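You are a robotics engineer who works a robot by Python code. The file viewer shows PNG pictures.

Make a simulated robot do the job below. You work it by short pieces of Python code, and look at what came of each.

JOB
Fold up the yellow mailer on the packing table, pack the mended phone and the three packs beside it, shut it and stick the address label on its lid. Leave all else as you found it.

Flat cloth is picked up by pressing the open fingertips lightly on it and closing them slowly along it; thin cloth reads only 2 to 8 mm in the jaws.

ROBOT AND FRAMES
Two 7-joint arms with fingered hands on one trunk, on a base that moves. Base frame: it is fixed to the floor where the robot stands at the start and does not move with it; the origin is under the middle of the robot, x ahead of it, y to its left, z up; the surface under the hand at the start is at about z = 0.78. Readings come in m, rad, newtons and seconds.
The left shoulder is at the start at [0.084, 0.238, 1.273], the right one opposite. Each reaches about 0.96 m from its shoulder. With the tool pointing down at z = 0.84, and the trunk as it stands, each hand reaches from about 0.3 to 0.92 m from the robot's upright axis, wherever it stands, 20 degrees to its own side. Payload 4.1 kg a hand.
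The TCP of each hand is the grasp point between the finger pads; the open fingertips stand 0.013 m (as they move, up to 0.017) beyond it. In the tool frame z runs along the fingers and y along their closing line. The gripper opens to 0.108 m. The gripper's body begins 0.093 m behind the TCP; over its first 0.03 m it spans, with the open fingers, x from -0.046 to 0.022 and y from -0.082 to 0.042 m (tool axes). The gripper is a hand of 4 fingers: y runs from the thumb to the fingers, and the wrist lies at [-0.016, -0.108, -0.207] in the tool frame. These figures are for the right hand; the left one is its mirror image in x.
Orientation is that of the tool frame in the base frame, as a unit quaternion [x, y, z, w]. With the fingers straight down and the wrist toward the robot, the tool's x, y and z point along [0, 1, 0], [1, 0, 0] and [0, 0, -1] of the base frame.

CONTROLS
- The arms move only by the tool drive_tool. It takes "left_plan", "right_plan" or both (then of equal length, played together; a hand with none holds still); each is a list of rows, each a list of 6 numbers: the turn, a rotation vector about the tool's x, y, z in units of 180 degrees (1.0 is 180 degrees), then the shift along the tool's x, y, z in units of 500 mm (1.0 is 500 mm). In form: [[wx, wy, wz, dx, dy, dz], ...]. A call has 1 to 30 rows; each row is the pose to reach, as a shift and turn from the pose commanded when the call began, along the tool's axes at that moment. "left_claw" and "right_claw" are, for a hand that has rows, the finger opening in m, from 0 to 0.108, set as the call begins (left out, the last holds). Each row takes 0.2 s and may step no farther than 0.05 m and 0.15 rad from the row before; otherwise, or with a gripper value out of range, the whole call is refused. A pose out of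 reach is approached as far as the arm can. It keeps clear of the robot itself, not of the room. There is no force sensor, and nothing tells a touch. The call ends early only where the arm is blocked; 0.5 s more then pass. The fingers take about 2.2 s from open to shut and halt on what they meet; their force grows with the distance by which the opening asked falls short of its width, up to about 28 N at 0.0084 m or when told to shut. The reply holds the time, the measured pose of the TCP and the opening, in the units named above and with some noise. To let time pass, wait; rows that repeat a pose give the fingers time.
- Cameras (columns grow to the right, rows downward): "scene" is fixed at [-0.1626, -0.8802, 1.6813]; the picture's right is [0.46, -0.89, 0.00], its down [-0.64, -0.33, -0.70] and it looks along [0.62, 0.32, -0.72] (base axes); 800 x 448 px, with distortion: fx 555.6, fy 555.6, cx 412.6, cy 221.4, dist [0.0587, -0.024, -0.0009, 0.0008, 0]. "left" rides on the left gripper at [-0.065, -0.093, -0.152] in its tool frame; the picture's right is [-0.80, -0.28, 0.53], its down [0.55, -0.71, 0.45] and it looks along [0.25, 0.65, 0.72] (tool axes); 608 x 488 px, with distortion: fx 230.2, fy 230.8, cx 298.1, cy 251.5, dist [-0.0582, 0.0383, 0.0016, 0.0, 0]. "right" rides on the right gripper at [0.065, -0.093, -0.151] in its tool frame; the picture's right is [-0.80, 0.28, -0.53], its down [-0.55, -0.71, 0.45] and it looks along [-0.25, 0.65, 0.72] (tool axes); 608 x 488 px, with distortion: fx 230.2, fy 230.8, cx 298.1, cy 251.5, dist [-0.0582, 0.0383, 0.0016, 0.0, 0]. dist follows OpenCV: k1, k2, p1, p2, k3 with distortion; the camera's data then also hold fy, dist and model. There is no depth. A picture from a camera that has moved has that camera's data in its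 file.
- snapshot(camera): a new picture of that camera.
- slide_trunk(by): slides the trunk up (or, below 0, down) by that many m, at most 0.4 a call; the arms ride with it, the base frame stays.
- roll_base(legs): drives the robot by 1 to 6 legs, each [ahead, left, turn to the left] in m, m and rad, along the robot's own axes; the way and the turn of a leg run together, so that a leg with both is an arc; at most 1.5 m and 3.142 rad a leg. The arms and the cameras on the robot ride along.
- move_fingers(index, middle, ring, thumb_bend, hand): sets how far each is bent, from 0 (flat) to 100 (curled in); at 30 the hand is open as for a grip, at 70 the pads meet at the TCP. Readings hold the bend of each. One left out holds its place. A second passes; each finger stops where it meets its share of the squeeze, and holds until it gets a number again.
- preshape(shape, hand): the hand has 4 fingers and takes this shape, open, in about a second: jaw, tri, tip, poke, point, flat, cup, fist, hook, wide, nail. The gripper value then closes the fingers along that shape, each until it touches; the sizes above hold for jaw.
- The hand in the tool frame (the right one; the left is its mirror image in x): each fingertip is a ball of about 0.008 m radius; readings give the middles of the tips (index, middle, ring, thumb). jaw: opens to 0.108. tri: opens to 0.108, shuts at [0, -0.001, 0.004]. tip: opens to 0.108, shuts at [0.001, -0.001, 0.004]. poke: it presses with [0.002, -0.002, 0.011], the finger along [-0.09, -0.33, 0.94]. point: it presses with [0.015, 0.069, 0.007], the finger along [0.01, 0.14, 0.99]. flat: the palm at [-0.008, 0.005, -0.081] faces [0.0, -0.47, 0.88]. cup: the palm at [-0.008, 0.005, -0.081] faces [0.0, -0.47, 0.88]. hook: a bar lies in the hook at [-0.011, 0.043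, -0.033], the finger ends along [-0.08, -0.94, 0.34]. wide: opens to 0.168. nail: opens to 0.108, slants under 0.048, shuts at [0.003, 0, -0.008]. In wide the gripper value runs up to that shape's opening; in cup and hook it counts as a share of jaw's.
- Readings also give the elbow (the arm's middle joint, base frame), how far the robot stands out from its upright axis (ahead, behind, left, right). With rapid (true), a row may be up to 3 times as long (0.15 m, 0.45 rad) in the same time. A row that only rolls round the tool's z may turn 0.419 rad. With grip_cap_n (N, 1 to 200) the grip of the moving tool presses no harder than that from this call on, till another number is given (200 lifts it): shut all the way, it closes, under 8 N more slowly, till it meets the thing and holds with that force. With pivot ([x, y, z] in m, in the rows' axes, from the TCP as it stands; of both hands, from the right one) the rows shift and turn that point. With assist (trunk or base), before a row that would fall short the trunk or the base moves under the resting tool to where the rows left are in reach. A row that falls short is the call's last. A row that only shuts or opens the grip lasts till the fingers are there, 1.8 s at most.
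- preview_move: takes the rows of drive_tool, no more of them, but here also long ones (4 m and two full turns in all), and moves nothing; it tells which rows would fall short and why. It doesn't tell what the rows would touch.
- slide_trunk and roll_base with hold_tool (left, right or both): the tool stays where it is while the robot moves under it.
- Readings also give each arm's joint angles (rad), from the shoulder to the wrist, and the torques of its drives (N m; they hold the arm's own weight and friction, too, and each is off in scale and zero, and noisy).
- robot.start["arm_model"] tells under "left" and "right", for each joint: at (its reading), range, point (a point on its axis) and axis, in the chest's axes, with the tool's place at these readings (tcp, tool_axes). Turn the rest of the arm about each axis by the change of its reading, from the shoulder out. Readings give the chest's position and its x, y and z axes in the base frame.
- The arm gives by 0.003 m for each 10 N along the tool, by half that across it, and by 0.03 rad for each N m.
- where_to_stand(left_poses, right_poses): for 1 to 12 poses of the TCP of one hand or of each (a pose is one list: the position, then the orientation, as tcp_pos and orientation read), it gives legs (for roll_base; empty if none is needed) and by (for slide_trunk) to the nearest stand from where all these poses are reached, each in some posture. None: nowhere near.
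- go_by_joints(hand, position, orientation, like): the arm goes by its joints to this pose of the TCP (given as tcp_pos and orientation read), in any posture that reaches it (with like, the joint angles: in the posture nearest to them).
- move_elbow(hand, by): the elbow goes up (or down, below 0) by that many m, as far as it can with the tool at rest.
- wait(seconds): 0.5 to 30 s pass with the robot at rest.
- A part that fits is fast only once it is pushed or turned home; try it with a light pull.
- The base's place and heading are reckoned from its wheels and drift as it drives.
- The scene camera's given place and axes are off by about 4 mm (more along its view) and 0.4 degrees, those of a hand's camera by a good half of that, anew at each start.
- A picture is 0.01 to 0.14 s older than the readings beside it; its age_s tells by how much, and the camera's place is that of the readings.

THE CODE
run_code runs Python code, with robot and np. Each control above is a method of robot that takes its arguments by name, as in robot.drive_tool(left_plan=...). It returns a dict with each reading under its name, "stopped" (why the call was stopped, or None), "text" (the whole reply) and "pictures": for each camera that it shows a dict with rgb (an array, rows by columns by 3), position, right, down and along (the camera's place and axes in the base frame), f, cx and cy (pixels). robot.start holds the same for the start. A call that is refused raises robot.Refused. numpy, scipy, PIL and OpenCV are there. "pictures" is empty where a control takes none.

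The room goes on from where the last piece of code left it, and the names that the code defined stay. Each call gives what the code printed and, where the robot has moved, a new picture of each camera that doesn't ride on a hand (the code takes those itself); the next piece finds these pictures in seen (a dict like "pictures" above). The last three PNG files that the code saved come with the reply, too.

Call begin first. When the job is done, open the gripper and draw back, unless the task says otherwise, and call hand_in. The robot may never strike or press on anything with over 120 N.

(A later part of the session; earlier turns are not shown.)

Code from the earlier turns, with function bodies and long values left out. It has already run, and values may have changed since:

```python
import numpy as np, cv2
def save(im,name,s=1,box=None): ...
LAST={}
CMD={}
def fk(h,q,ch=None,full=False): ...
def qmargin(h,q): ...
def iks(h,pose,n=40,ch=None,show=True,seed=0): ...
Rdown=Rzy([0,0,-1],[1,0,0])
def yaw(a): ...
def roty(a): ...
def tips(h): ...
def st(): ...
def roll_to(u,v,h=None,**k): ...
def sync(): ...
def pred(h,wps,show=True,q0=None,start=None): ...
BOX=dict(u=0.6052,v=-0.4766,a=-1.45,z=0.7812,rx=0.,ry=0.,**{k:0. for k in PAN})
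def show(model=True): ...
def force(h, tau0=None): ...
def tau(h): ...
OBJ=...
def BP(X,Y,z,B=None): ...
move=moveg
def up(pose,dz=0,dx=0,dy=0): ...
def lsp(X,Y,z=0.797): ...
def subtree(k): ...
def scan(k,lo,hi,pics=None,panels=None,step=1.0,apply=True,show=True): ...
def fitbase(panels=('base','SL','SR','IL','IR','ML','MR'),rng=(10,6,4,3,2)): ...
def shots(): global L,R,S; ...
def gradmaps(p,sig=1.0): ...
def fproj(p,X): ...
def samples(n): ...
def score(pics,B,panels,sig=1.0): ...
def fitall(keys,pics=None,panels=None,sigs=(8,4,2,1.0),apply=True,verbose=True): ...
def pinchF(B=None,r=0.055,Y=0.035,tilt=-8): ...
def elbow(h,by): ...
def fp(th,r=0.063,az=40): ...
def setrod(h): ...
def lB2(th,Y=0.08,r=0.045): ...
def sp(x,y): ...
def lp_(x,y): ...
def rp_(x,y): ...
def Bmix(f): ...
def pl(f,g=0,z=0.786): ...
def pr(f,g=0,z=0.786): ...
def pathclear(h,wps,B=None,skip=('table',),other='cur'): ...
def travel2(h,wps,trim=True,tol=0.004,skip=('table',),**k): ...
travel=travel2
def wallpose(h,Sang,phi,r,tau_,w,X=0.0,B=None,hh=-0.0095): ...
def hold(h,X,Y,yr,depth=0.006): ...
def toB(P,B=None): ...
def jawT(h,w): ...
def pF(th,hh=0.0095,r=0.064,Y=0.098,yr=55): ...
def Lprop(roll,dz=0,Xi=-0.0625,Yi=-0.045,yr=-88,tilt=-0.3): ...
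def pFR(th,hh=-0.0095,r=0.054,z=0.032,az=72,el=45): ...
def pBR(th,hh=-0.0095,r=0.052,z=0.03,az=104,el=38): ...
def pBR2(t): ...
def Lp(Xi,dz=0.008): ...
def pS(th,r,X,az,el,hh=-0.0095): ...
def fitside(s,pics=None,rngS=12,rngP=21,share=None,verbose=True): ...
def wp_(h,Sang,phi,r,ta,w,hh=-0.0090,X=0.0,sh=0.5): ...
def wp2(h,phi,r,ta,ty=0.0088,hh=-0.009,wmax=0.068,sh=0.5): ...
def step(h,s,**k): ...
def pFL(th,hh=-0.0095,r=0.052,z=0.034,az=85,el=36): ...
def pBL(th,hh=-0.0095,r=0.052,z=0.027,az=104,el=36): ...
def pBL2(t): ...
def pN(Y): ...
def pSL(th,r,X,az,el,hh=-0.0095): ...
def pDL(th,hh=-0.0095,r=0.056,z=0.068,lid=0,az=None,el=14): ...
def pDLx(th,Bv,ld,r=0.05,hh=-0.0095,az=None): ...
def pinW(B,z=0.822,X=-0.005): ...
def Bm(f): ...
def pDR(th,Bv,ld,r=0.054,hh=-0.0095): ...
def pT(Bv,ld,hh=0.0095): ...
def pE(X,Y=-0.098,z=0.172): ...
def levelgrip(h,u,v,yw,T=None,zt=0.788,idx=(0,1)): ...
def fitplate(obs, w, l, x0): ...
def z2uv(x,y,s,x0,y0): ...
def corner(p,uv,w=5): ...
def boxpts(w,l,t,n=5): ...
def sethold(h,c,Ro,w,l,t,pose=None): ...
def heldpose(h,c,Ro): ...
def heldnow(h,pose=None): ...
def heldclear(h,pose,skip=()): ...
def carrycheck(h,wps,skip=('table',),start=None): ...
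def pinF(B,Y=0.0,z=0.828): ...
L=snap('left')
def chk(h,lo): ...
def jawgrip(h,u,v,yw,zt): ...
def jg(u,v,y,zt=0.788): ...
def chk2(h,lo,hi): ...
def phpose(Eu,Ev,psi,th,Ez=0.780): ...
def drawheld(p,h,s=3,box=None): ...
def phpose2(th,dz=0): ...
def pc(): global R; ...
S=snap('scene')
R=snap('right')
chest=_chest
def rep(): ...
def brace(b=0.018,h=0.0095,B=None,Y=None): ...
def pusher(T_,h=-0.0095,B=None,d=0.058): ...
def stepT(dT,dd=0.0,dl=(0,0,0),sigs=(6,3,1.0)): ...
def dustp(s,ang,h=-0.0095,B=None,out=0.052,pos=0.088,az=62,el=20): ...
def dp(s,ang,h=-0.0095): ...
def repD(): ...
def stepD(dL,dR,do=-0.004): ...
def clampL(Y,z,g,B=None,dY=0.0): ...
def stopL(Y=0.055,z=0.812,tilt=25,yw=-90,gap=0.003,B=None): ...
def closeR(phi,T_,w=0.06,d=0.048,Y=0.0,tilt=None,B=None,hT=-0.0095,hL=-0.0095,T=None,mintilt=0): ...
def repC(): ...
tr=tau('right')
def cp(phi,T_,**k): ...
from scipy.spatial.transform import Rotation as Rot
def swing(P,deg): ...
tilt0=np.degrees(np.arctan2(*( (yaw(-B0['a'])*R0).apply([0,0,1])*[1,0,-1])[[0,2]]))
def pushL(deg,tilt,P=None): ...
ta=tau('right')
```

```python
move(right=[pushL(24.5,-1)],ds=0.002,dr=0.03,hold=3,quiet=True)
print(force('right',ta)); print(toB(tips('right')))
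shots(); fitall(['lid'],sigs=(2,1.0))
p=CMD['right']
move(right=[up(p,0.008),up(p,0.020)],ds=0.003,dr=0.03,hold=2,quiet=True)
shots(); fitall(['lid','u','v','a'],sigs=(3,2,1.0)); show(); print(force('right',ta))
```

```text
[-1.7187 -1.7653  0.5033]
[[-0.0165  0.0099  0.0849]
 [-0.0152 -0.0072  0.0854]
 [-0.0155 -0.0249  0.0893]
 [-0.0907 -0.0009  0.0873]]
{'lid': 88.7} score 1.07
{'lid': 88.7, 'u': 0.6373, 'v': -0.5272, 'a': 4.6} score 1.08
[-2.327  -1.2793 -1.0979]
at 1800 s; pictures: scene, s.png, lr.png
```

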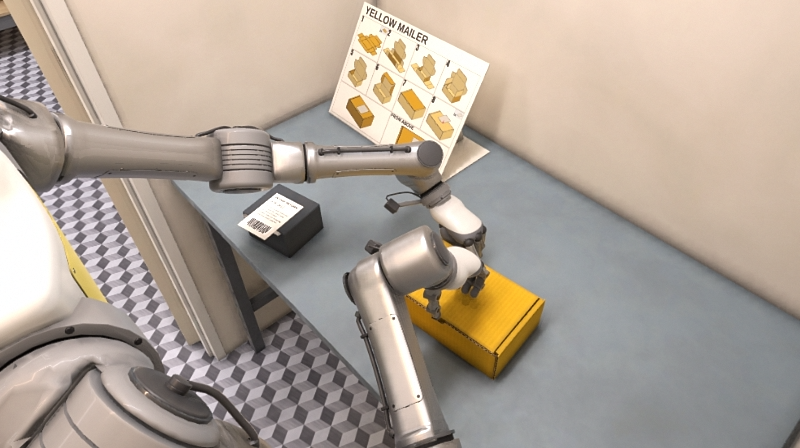

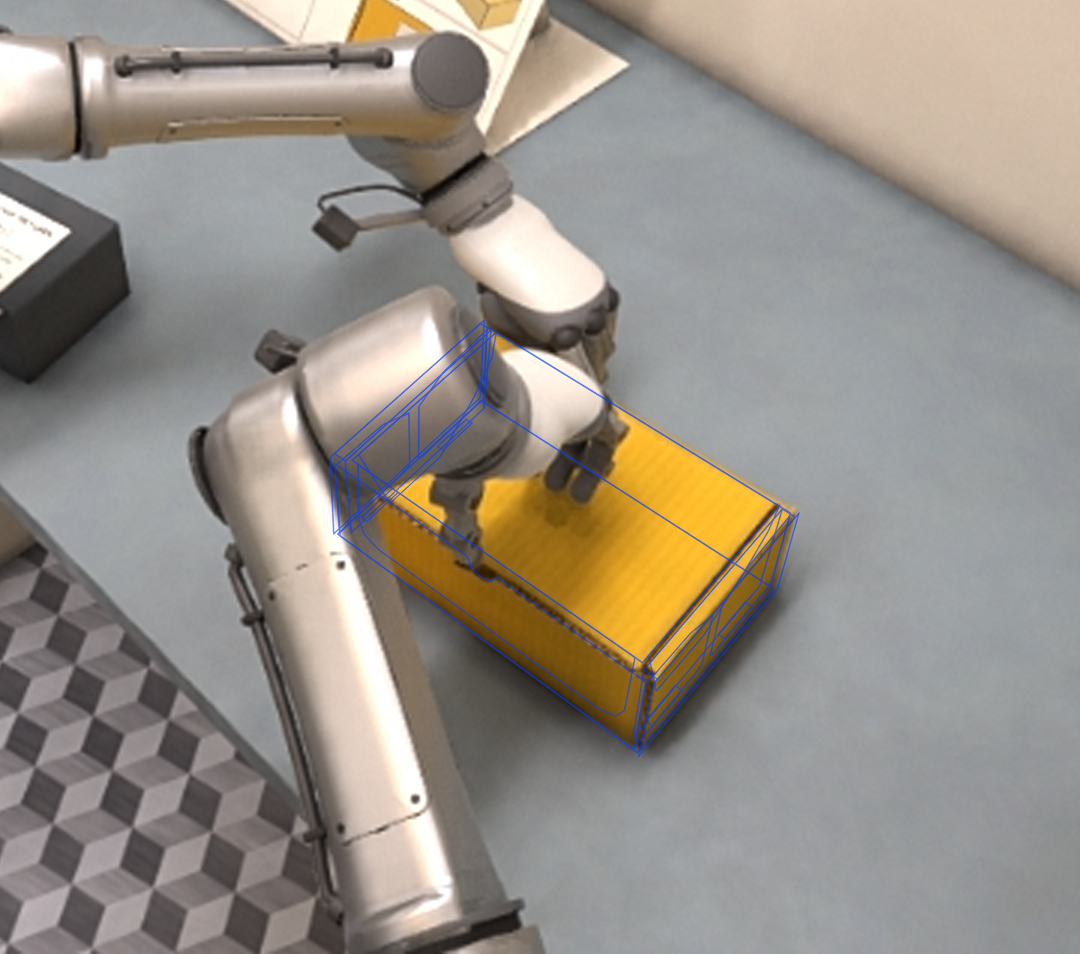

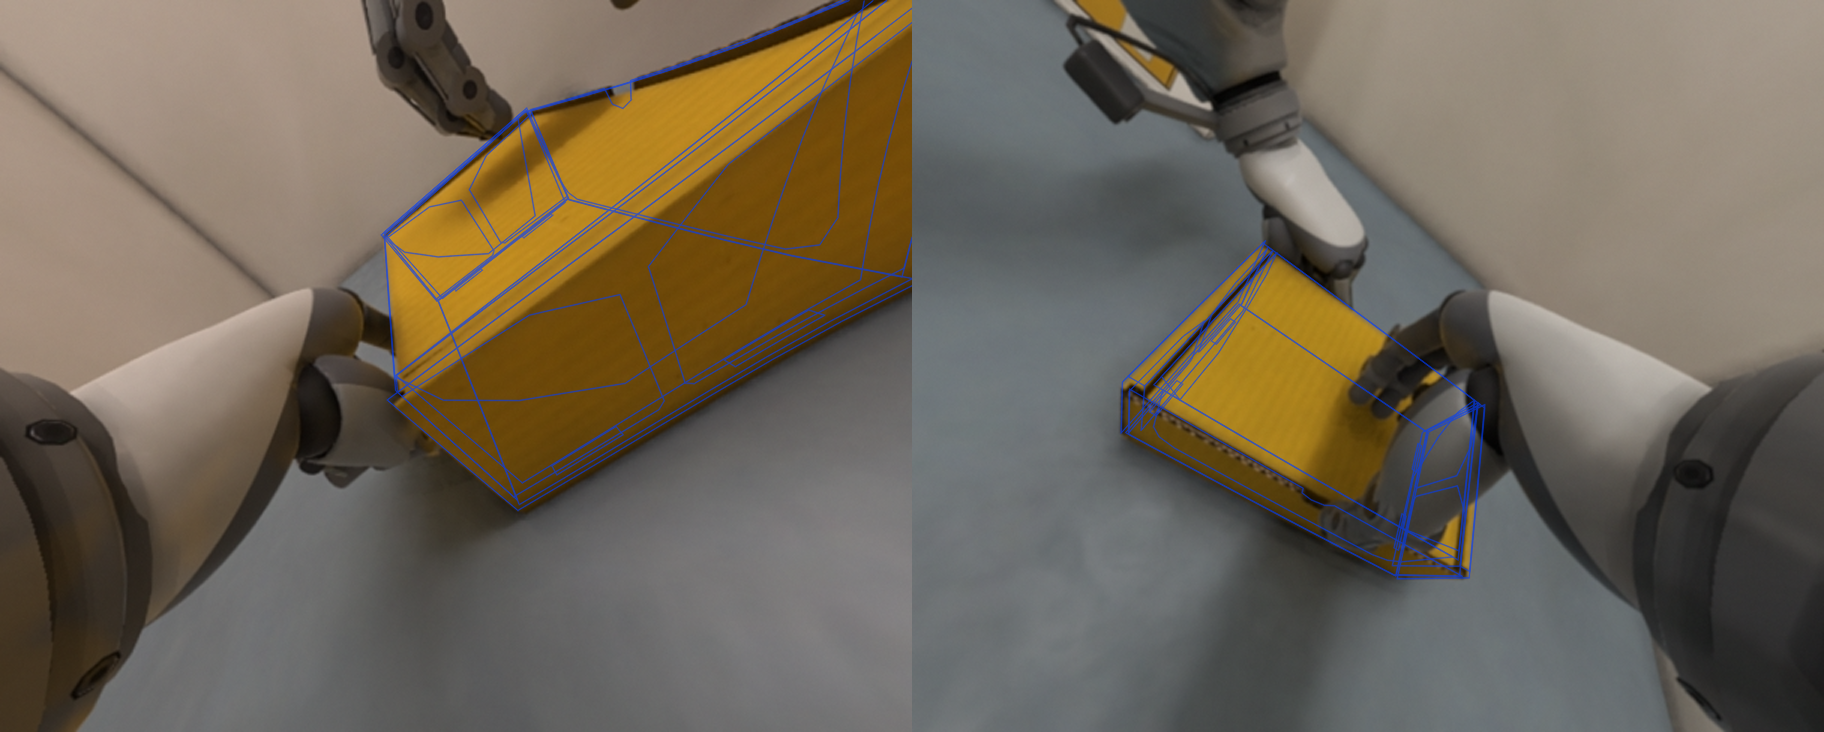

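```python
BOX.update(lid=90.5,B=90.3,T=90,DL=90,DR=90,F=89.5)
pw=stopL(Y=0.075,z=0.815,tilt=15,yw=-88,gap=0.025)
move(right=[up(CMD['right'],0.06,-0.02,-0.04)],ds=0.01,dr=0.05,hold=1,quiet=True)
move(left=[pw],ds=0.005,dr=0.04,hold=1,quiet=True)
move(left=[up(pw,0.02,0,0.10)],ds=0.01,dr=0.05,hold=1,quiet=True)
st()
print(OBJ.keys()); print(OBJ.get('disp'),OBJ.get('label'))
shots(); show()
```

```text
left [ 0.748  -0.3285  0.807 ] z [ 0.03 -0.26 -0.97] y [ 0.11 -0.96  0.26] open 0.0001 q [ 0.88  0.41 -0.68  0.87  1.71 -1.08 -1.3 ] elb [ 0.42 -0.09  1.08]
right [ 0.5642 -0.5681  0.9489] z [-0.02 -0.   -1.  ] y [ 1.    0.08 -0.02] open 0.0599 q [ 0.45  0.57 -0.71  2.25  0.28 -1.7   0.93] elb [ 0.27 -0.83  1.  ]
base [ 0.015 -0.411 -1.095] chestz 1.283 t 1807.1
dict_keys(['table', 'disp', 'card', 'wallR', 'wallL', 'wallB', 'label', 'stack'])
((0.5275, -0.1065, 0.817), (0.0535, 0.0585, 0.038), 10.5) ((0.498, -0.111, 0.854), (0.058, 0.04, 0.001), 10.0)
at 1807 s; pictures: scene, s.png, lr.png
```

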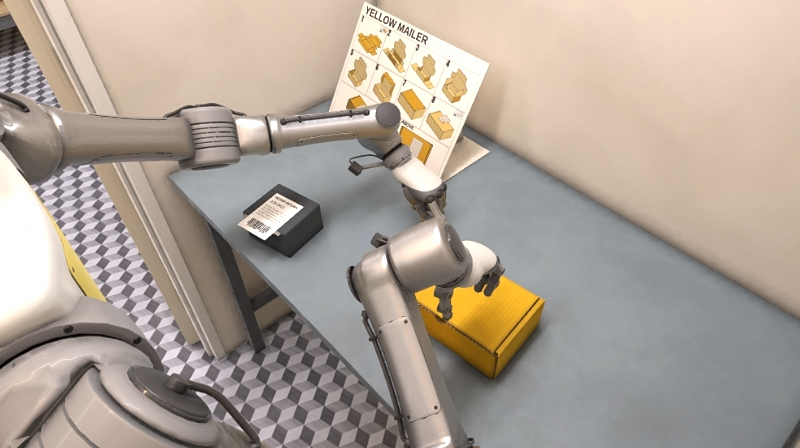

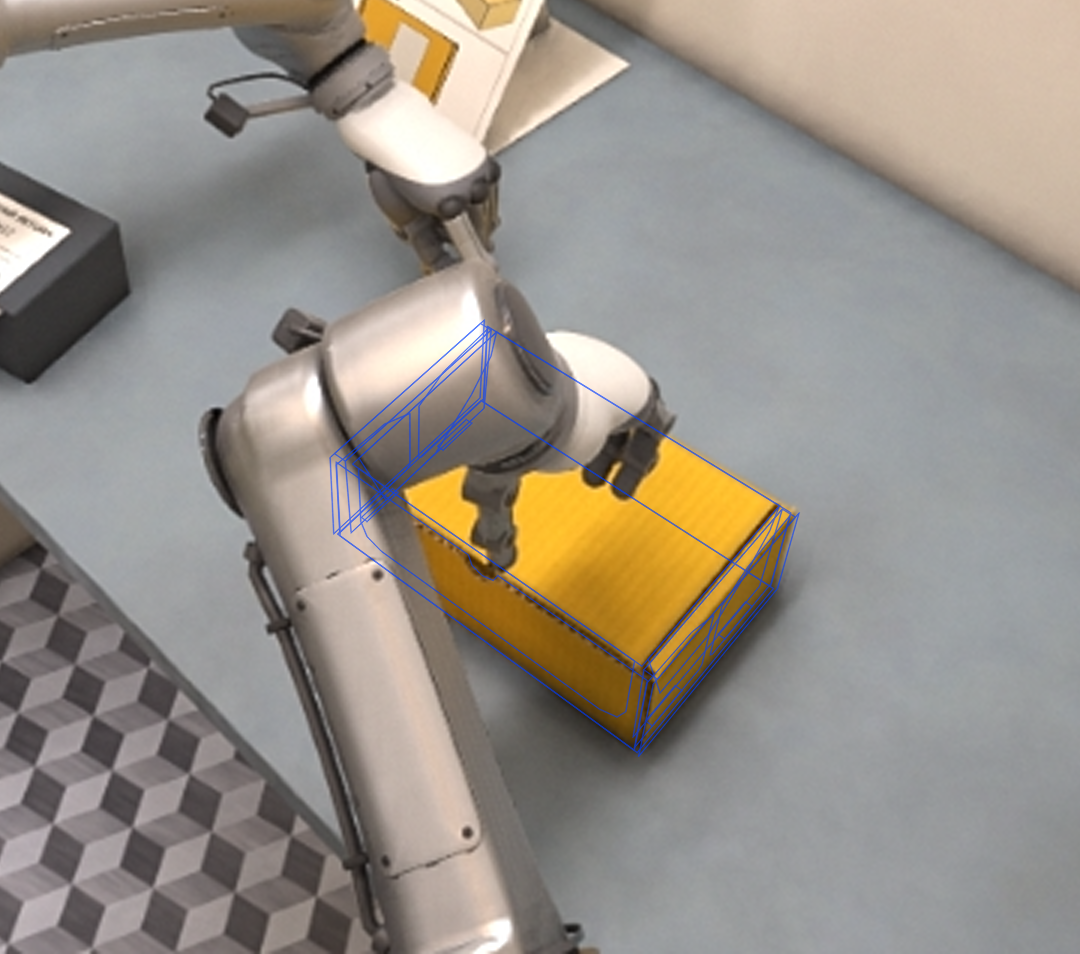

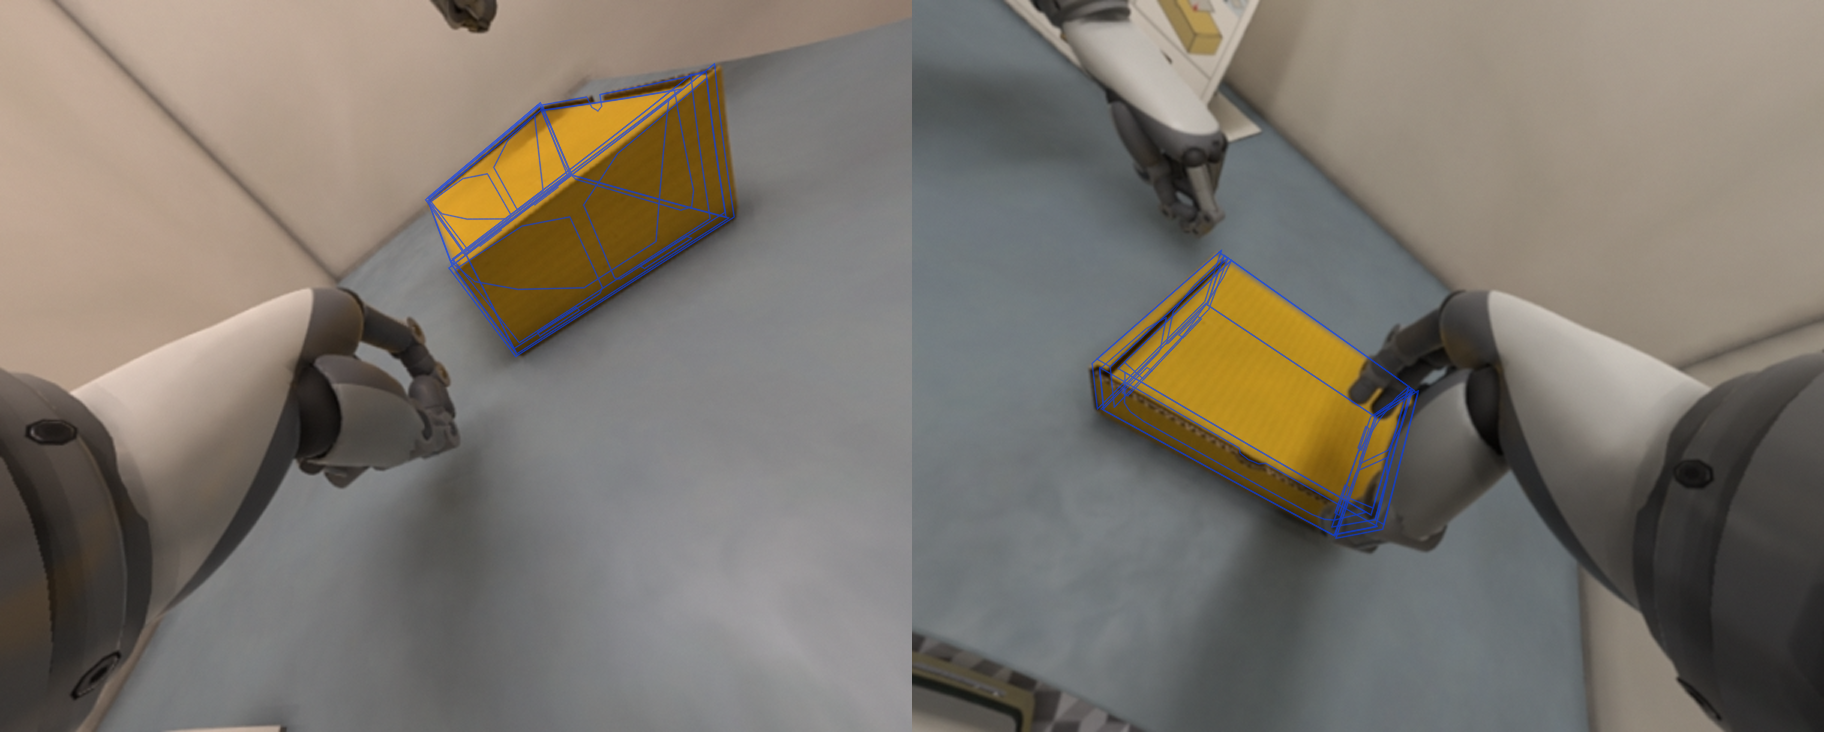

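```python
import ast
defs={}
for i in range(1,20):
    src=open(f'lib{i}.py').read()
    for nd in ast.parse(src).body:
        if isinstance(nd,ast.FunctionDef): defs[nd.name]=(i,ast.get_source_segment(src,nd))
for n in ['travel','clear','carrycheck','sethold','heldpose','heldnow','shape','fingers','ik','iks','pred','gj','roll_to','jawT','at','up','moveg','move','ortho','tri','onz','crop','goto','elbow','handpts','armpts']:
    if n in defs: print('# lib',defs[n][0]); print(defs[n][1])
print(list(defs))
```

```text
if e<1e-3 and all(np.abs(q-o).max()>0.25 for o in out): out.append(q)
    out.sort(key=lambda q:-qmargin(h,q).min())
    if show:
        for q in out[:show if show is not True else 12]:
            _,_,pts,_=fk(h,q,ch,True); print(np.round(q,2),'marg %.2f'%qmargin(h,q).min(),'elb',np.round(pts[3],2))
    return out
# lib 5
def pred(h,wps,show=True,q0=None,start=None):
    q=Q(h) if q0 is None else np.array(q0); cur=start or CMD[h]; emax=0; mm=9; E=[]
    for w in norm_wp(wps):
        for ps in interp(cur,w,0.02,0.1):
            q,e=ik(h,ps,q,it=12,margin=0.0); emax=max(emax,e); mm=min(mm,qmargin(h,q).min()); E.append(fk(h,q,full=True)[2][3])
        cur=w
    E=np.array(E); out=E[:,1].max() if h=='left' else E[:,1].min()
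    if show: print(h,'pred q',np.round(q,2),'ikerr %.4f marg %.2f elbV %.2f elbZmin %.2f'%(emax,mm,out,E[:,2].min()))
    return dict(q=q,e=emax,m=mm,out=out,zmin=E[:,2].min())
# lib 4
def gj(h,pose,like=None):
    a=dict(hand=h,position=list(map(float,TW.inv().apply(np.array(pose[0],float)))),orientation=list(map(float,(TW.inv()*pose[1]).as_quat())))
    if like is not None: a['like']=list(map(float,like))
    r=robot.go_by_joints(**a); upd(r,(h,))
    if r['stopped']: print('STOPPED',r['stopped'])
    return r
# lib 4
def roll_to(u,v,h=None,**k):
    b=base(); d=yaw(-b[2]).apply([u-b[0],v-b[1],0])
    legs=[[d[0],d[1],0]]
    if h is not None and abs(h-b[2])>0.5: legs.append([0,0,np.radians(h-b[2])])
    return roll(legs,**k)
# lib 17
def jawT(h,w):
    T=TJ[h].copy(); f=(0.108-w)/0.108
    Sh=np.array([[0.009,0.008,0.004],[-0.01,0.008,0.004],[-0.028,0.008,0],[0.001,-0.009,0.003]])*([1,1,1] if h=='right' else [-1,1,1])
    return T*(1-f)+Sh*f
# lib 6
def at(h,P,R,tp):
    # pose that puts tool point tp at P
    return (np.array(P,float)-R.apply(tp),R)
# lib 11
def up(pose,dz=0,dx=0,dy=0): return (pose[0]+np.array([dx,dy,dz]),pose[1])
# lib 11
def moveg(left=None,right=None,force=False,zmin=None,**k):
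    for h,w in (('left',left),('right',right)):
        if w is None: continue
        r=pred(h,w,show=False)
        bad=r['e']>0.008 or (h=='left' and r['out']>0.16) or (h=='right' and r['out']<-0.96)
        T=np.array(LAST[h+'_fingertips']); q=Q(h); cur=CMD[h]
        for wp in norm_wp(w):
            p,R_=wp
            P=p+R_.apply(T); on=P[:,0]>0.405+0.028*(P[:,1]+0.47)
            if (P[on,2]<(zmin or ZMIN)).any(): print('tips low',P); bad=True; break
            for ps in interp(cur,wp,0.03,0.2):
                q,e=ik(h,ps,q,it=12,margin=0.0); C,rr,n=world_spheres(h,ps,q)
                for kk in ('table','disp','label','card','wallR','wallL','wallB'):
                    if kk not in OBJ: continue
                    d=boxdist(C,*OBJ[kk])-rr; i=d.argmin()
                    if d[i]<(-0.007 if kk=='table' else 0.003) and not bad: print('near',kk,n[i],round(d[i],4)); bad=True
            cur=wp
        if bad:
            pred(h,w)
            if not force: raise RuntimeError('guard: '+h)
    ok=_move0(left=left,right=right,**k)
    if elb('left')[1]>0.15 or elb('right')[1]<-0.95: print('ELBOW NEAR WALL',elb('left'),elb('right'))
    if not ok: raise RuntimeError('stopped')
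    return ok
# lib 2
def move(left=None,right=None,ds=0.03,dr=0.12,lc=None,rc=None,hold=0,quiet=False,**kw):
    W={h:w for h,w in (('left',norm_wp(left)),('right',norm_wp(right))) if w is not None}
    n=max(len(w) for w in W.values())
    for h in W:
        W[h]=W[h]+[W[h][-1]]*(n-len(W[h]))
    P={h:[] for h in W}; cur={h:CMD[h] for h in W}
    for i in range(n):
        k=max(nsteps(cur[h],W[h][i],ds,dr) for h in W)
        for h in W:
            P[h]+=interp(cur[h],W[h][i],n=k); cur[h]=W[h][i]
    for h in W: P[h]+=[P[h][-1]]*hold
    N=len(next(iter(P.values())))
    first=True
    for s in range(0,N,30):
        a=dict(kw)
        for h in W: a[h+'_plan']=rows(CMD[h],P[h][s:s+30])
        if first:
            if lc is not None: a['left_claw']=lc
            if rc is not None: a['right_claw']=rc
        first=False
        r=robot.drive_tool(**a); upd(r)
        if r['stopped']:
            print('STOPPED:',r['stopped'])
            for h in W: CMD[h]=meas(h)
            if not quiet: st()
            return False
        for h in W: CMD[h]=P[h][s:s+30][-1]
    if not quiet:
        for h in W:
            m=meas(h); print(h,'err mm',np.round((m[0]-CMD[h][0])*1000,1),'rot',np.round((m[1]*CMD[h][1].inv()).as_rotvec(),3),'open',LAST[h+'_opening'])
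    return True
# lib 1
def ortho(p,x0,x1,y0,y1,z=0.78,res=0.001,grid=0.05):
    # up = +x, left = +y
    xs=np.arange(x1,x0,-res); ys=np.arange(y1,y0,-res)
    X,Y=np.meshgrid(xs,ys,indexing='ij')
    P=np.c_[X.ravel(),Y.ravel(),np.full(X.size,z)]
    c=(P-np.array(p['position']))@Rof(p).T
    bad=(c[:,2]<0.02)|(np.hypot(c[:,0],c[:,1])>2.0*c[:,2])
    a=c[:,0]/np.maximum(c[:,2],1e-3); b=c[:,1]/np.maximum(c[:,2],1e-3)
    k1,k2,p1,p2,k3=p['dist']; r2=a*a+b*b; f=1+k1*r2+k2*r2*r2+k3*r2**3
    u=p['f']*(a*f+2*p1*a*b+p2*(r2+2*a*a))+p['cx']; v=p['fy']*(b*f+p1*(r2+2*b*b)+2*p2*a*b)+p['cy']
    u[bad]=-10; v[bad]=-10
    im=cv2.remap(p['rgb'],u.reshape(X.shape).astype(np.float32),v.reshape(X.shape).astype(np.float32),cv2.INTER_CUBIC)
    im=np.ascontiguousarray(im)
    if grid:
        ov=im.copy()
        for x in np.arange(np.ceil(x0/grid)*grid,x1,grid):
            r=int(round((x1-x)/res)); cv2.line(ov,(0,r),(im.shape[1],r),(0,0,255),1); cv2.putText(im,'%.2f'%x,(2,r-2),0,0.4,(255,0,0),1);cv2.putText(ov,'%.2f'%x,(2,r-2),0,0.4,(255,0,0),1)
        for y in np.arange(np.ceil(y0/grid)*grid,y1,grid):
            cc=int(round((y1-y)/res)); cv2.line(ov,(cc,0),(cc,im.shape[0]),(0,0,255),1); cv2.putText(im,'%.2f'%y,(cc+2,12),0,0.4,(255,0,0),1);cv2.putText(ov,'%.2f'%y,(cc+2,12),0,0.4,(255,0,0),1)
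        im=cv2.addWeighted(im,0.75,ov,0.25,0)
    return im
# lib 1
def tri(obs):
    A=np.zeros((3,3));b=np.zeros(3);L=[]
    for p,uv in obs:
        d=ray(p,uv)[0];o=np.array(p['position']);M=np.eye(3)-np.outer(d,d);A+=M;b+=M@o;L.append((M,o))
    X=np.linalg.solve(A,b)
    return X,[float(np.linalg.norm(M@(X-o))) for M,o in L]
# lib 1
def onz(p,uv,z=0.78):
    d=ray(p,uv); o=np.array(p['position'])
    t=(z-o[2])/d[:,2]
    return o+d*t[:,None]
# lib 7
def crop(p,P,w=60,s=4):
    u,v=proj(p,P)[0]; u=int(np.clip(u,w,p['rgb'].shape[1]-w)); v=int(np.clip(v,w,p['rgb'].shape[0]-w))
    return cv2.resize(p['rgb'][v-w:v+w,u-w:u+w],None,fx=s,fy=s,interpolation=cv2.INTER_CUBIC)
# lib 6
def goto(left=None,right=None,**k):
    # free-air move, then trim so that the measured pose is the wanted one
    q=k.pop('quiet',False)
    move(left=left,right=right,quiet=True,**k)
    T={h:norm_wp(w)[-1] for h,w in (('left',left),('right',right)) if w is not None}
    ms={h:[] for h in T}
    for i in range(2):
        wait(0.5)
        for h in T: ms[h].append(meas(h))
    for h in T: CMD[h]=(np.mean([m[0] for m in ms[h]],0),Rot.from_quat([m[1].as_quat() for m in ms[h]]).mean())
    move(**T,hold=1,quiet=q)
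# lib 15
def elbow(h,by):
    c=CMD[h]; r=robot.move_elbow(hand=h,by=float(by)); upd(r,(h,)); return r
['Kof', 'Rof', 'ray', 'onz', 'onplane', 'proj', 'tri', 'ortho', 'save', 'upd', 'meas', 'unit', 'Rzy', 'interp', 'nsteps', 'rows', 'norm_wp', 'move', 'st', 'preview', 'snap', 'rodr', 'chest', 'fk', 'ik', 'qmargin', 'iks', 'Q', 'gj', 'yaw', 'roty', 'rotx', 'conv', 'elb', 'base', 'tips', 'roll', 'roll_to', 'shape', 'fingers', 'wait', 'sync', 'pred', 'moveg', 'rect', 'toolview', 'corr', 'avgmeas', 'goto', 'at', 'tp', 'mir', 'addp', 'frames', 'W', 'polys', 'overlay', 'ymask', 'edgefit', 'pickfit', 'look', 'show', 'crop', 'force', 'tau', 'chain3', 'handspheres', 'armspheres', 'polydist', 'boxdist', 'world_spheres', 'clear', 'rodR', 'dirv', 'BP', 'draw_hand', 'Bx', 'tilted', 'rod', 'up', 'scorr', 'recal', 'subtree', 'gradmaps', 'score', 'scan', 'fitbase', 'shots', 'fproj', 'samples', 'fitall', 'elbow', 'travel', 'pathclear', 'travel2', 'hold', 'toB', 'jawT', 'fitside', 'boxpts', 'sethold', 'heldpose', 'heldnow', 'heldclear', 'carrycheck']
at 1807 s; pictures: none, as the robot has not moved
```

View /workdir/runs/start0/card.png

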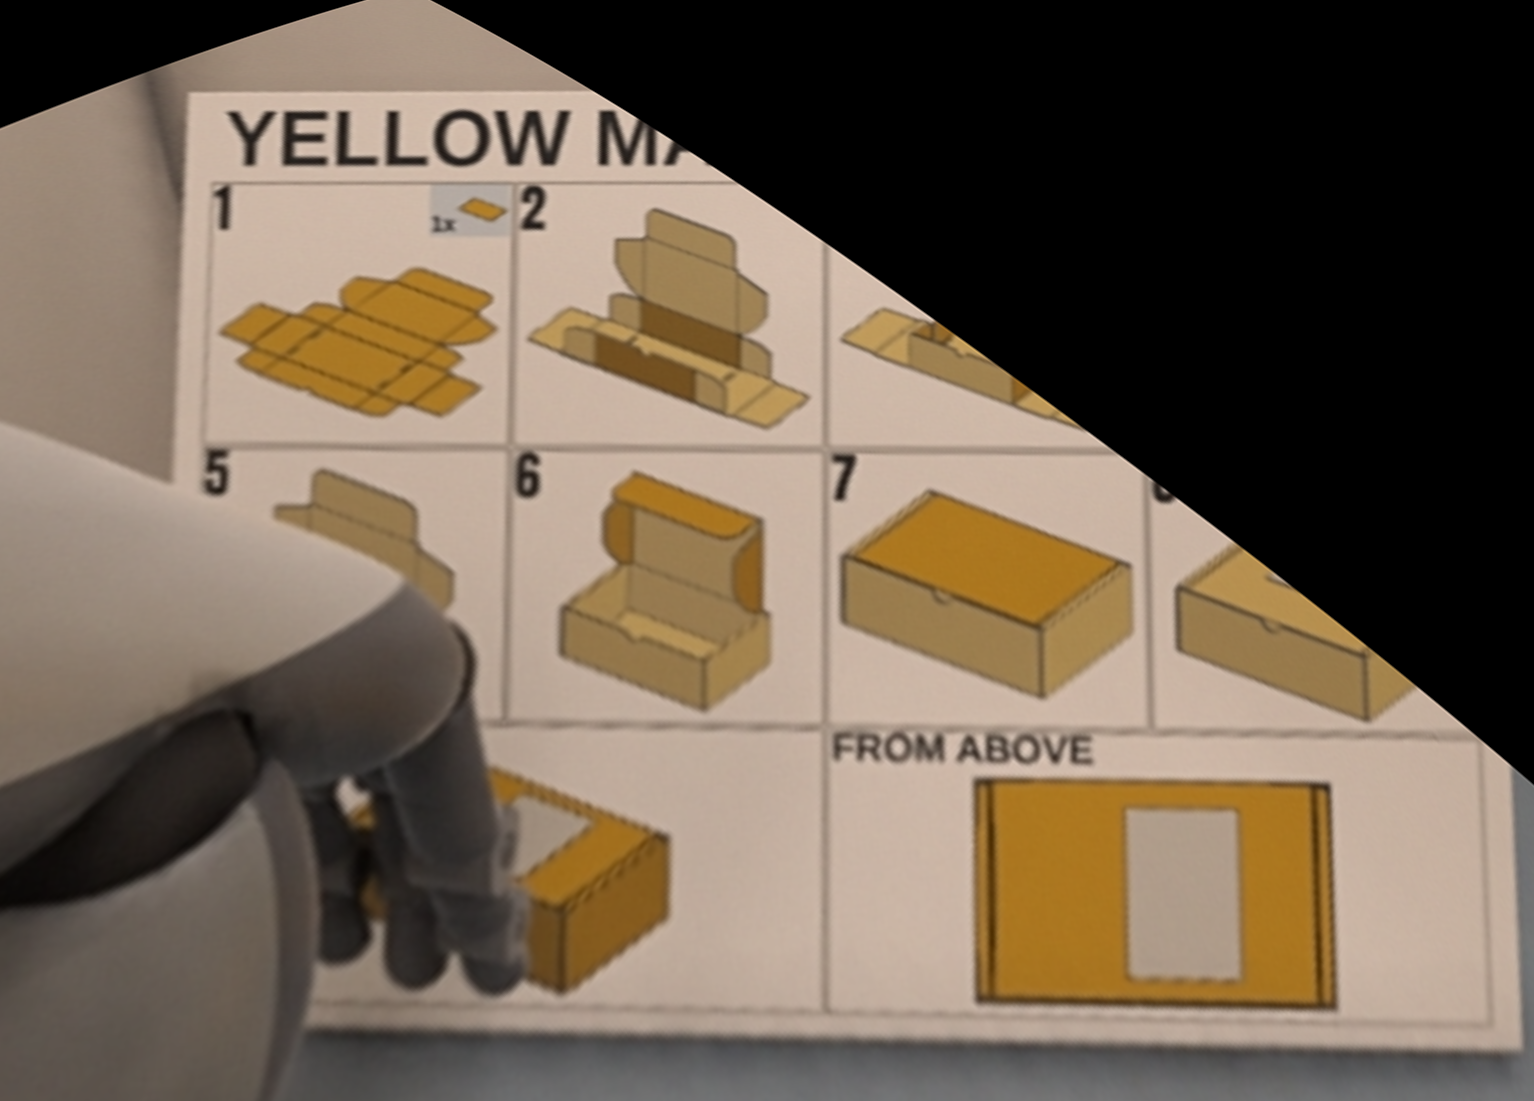

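```python
c0,CR=chest(); print(c0,CR,LAST['trunk travel left (down, up)'])
def pinchR(az,pitch,up_,rel=0):
    # label frame: long axis along az, nose pitched down by pitch; tool z yawed by rel in the label plane; y along +-normal
    RL=yaw(az)*roty(pitch)
    z=RL.apply([np.cos(np.radians(rel)),np.sin(np.radians(rel)),0]); y=RL.apply([0,0,1.])*(1 if up_ else -1)
    return Rot.from_matrix(np.c_[np.cross(y,z),y,z])
print(roty(10).apply([1,0,0]))
pick=np.array([0.452,-0.119,0.854]); place=BP(-0.047,-0.019,0.885)
import time; t0=time.time()
for du,dv,dz in [(-0.07,0,0),(-0.07,0,-0.15)]:
  ch=(c0+[du,dv,dz],CR)
  for up_ in (False,True):
    for rel in (0,-30,-55):
        o=[]
        for P,az,pt in ((pick,10.5,0),(place,4.6,15)):
            s=iks('left',(P,pinchR(az,pt,up_,rel)),n=10,ch=ch,show=False)
            s=[q for q in s if fk('left',q,ch,True)[2][3][1]<0.13]
            o.append('none' if not s else '%s m%.2f elb%s'%(np.round(s[0],1),qmargin('left',s[0]).min(),np.round(fk('left',s[0],ch,True)[2][3],2)))
        print(du,dz,'fingers on top' if up_ else 'thumb on top',rel,o)
print(time.time()-t0)
```

```text
[ 0.0221 -0.4104  1.283 ] [[ 0.9998  0.0183  0.0043]
 [-0.0183  0.9999 -0.0003]
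 [-0.0043  0.0002  1.    ]] [-0.79, 0.15]
[ 0.9848  0.     -0.1736]
-0.07 0 thumb on top 0 ['[-0.4 -0.2 -0.1  2.1 -0.4 -0.9 -3. ] m0.04 elb[-0.07 -0.25  0.92]', '[ 1.4  0.1 -1.9  1.4  0.7 -1.3 -1. ] m0.46 elb[ 0.4  -0.28  1.2 ]']
-0.07 0 thumb on top -30 ['[-0.3  0.5 -0.   2.  -2.4  0.7 -0.3] m0.50 elb[-0.07  0.03  0.96]', '[ 1.8  0.1 -2.5  1.6  0.2 -0.6 -0.4] m0.11 elb[ 0.41 -0.29  1.32]']
-0.07 0 thumb on top -55 ['[ 0.2 -0.3  1.1  1.8 -2.5  1.9 -1.7] m0.12 elb[ 0.1  -0.25  0.92]', '[ 1.2  0.5 -1.6  1.3 -2.   0.4  0.6] m0.83 elb[ 0.4  -0.11  1.17]']
-0.07 0 fingers on top 0 ['[-0.2  0.4 -0.4  1.3 -2.5 -1.3  2.8] m0.21 elb[-0.01 -0.03  0.93]', '[ 0.3 -0.4 -0.3  0.7 -2.6 -1.   2.4] m0.03 elb[ 0.15 -0.33  0.95]']
-0.07 0 fingers on top -30 ['[-0.1 -0.1  0.5  1.2 -0.7  1.4  0.7] m0.27 elb[ 0.02 -0.21  0.9 ]', '[ 0.7  0.1 -1.4  0.9 -1.6 -1.2  2.7] m0.34 elb[ 0.28 -0.18  0.99]']
-0.07 0 fingers on top -55 ['[ 0.   0.1  0.3  1.  -0.6  1.6  0.9] m0.42 elb[ 0.06 -0.11  0.91]', '[ 0.3 -0.1 -0.2  1.1  2.5 -0.8 -2.3] m0.29 elb[ 0.17 -0.23  0.93]']
-0.07 -0.15 thumb on top 0 ['[-0.2 -0.1 -0.2  2.5 -0.4 -1.4 -3. ] m0.03 elb[-0.01 -0.22  0.75]', '[ 2.2 -0.1 -2.4  1.3 -1.3  0.6  1.9] m0.19 elb[ 0.32 -0.41  1.31]']
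-0.07 -0.15 thumb on top -30 ['[ 0.  -0.2  0.8  2.4 -2.5  1.7 -0.9] m0.16 elb[ 0.06 -0.24  0.76]', '[ 2.1  0.2 -2.2  1.6 -2.1  0.5  2. ] m0.41 elb[ 0.38 -0.29  1.31]']
-0.07 -0.15 thumb on top -55 ['[ 0.1 -0.   0.8  2.1 -2.2  2.  -1.1] m0.05 elb[ 0.09 -0.16  0.76]', '[ 1.3  0.6 -1.4  1.6 -1.9  0.6  0.6] m0.94 elb[ 0.41 -0.08  1.09]']
-0.07 -0.15 fingers on top 0 ['[-0.3  0.4 -0.2  1.8 -2.4 -0.8  2.7] m0.34 elb[-0.07 -0.04  0.78]', '[ 0.2 -0.4 -0.6  1.6  1.2  0.7 -1.8] m0.03 elb[ 0.1  -0.33  0.79]']
-0.07 -0.15 fingers on top -30 ['[-0.1 -0.2  0.5  1.7 -0.9  1.1  1. ] m0.19 elb[-0.   -0.23  0.76]', '[ 1.   0.3 -1.7  1.4 -1.1 -1.4  2.4] m0.61 elb[ 0.37 -0.14  0.94]']
-0.07 -0.15 fingers on top -55 ['[-0.1  0.1  0.3  1.5 -0.7  1.3  1.2] m0.50 elb[ 0.02 -0.12  0.75]', '[ 0.4  0.1 -0.4  1.6  2.7 -0.3 -2.1] m0.18 elb[ 0.19 -0.17  0.78]']
6.1344592571258545
at 1807 s; pictures: none, as the robot has not moved
```

```python
OBJ.pop('stack',None)
pL=(np.array([0.70,-0.30,0.96]),CMD['left'][1])
pL2=(np.array([0.64,-0.26,1.00]),yaw(-40)*roty(-20)*Rdown)
pred('left',[pL,pL2]); print(pathclear('left',[pL,pL2]))
pR=(np.array([0.66,-0.70,0.99]),yaw(15)*roty(-15)*Rdown)
pred('right',[pR]); print(pathclear('right',[pR]))
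travel('left',[pL,pL2],trim=False); travel('right',[pR],trim=False)
roll_to(-0.055,-0.411); sync(); st()
shots(); save('l.png',cv2.resize(L['rgb'],None,fx=2,fy=2,interpolation=cv2.INTER_CUBIC))
```

```text
left pred q [ 0.44  0.81 -0.56  2.16  0.67 -0.95  0.36] ikerr 0.0000 marg 0.36 elbV 0.08 elbZmin 1.05
(np.float64(0.04362818966344732), 'SL', 'indexP', array([ 0.746, -0.325,  0.824]))
right pred q [ 0.36  0.84 -0.44  2.08  0.51 -1.09  0.58] ikerr 0.0000 marg 0.28 elbV -0.92 elbZmin 1.00
(np.float64(0.05643566895413345), 'wallR', 'elbow', array([ 0.66, -0.7 ,  0.99]))
left [ 0.5637 -0.2599  0.996 ] z [ 0.26 -0.22 -0.94] y [ 0.72 -0.6   0.34] open 0.0001 q [ 0.41  0.8  -0.55  2.17  0.66 -0.96  0.35] elb [0.19 0.08 1.04]
right [ 0.5884 -0.7028  0.9902] z [ 0.25  0.06 -0.97] y [0.93 0.25 0.26] open 0.0598 q [ 0.33  0.66 -0.27  2.09  0.5  -1.23  0.39] elb [ 0.16 -0.87  1.  ]
base [-0.055 -0.406 -0.923] chestz 1.2831 t 1818.4
Traceback (most recent call last):
  File "code265", line 9, in <module>
    shots(); save('l.png',cv2.resize(L['rgb'],None,fx=2,fy=2,interpolation=cv2.INTER_CUBIC))
             ~~~~^^^^^^^^^^^^^^^^^^^^^^^^^^^^^^^^^^^^^^^^^^^^^^^^^^^^^^^^^^^^^^^^^^^^^^^^^^^
AttributeError: 'str' object has no attribute '__array_interface__'
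at 1818 s; pictures: scene
```

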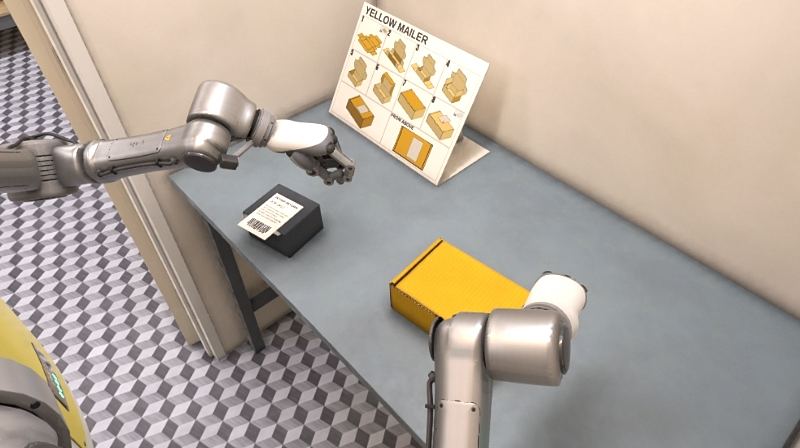

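```python
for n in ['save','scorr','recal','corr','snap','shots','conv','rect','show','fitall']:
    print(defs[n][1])
im=cv2.resize(S['rgb'][170:270,220:340],None,fx=9,fy=9,interpolation=cv2.INTER_CUBIC); save(im,'z.png')
save(np.hstack([cv2.resize(p['rgb'],None,fx=1.5,fy=1.5,interpolation=cv2.INTER_CUBIC) for p in (L,R)]),'lr.png')
```

```text
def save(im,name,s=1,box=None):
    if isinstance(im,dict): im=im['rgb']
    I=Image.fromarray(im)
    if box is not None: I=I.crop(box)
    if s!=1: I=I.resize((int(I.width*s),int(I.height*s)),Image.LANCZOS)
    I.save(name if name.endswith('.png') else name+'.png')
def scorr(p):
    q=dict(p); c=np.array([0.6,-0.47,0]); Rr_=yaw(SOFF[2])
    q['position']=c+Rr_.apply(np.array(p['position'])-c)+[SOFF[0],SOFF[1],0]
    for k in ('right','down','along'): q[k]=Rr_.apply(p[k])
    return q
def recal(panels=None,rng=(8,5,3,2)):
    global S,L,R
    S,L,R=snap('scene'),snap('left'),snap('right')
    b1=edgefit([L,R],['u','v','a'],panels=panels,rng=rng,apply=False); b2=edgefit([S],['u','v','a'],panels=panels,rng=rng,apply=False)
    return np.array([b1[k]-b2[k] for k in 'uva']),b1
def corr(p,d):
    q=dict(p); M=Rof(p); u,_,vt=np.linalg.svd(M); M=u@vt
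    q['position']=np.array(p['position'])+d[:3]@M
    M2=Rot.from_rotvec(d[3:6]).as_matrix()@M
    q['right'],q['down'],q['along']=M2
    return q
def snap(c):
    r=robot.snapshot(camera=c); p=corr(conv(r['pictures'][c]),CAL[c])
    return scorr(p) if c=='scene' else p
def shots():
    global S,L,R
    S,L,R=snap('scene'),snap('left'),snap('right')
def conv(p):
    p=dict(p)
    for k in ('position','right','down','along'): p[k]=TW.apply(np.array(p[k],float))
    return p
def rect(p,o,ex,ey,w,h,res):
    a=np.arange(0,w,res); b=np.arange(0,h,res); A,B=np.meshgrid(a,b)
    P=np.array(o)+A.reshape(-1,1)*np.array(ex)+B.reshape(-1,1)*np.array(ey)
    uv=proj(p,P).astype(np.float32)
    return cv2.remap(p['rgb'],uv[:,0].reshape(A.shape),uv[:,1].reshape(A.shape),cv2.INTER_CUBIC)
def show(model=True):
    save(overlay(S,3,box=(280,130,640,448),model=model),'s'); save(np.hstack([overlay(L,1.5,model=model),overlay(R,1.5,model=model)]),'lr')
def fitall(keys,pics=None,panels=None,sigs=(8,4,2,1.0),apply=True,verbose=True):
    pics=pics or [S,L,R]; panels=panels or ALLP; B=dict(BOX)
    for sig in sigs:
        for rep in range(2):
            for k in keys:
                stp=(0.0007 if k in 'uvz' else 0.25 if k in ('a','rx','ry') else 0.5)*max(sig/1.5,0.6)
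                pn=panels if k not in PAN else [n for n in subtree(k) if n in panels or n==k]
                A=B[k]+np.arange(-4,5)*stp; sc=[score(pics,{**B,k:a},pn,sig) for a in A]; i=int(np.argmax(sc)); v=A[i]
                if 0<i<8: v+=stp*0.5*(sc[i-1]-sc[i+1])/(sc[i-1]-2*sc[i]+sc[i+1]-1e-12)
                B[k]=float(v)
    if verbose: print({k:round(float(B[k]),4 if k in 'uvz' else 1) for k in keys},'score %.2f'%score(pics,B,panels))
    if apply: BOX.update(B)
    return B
at 1818 s; pictures: z.png, lr.png
```

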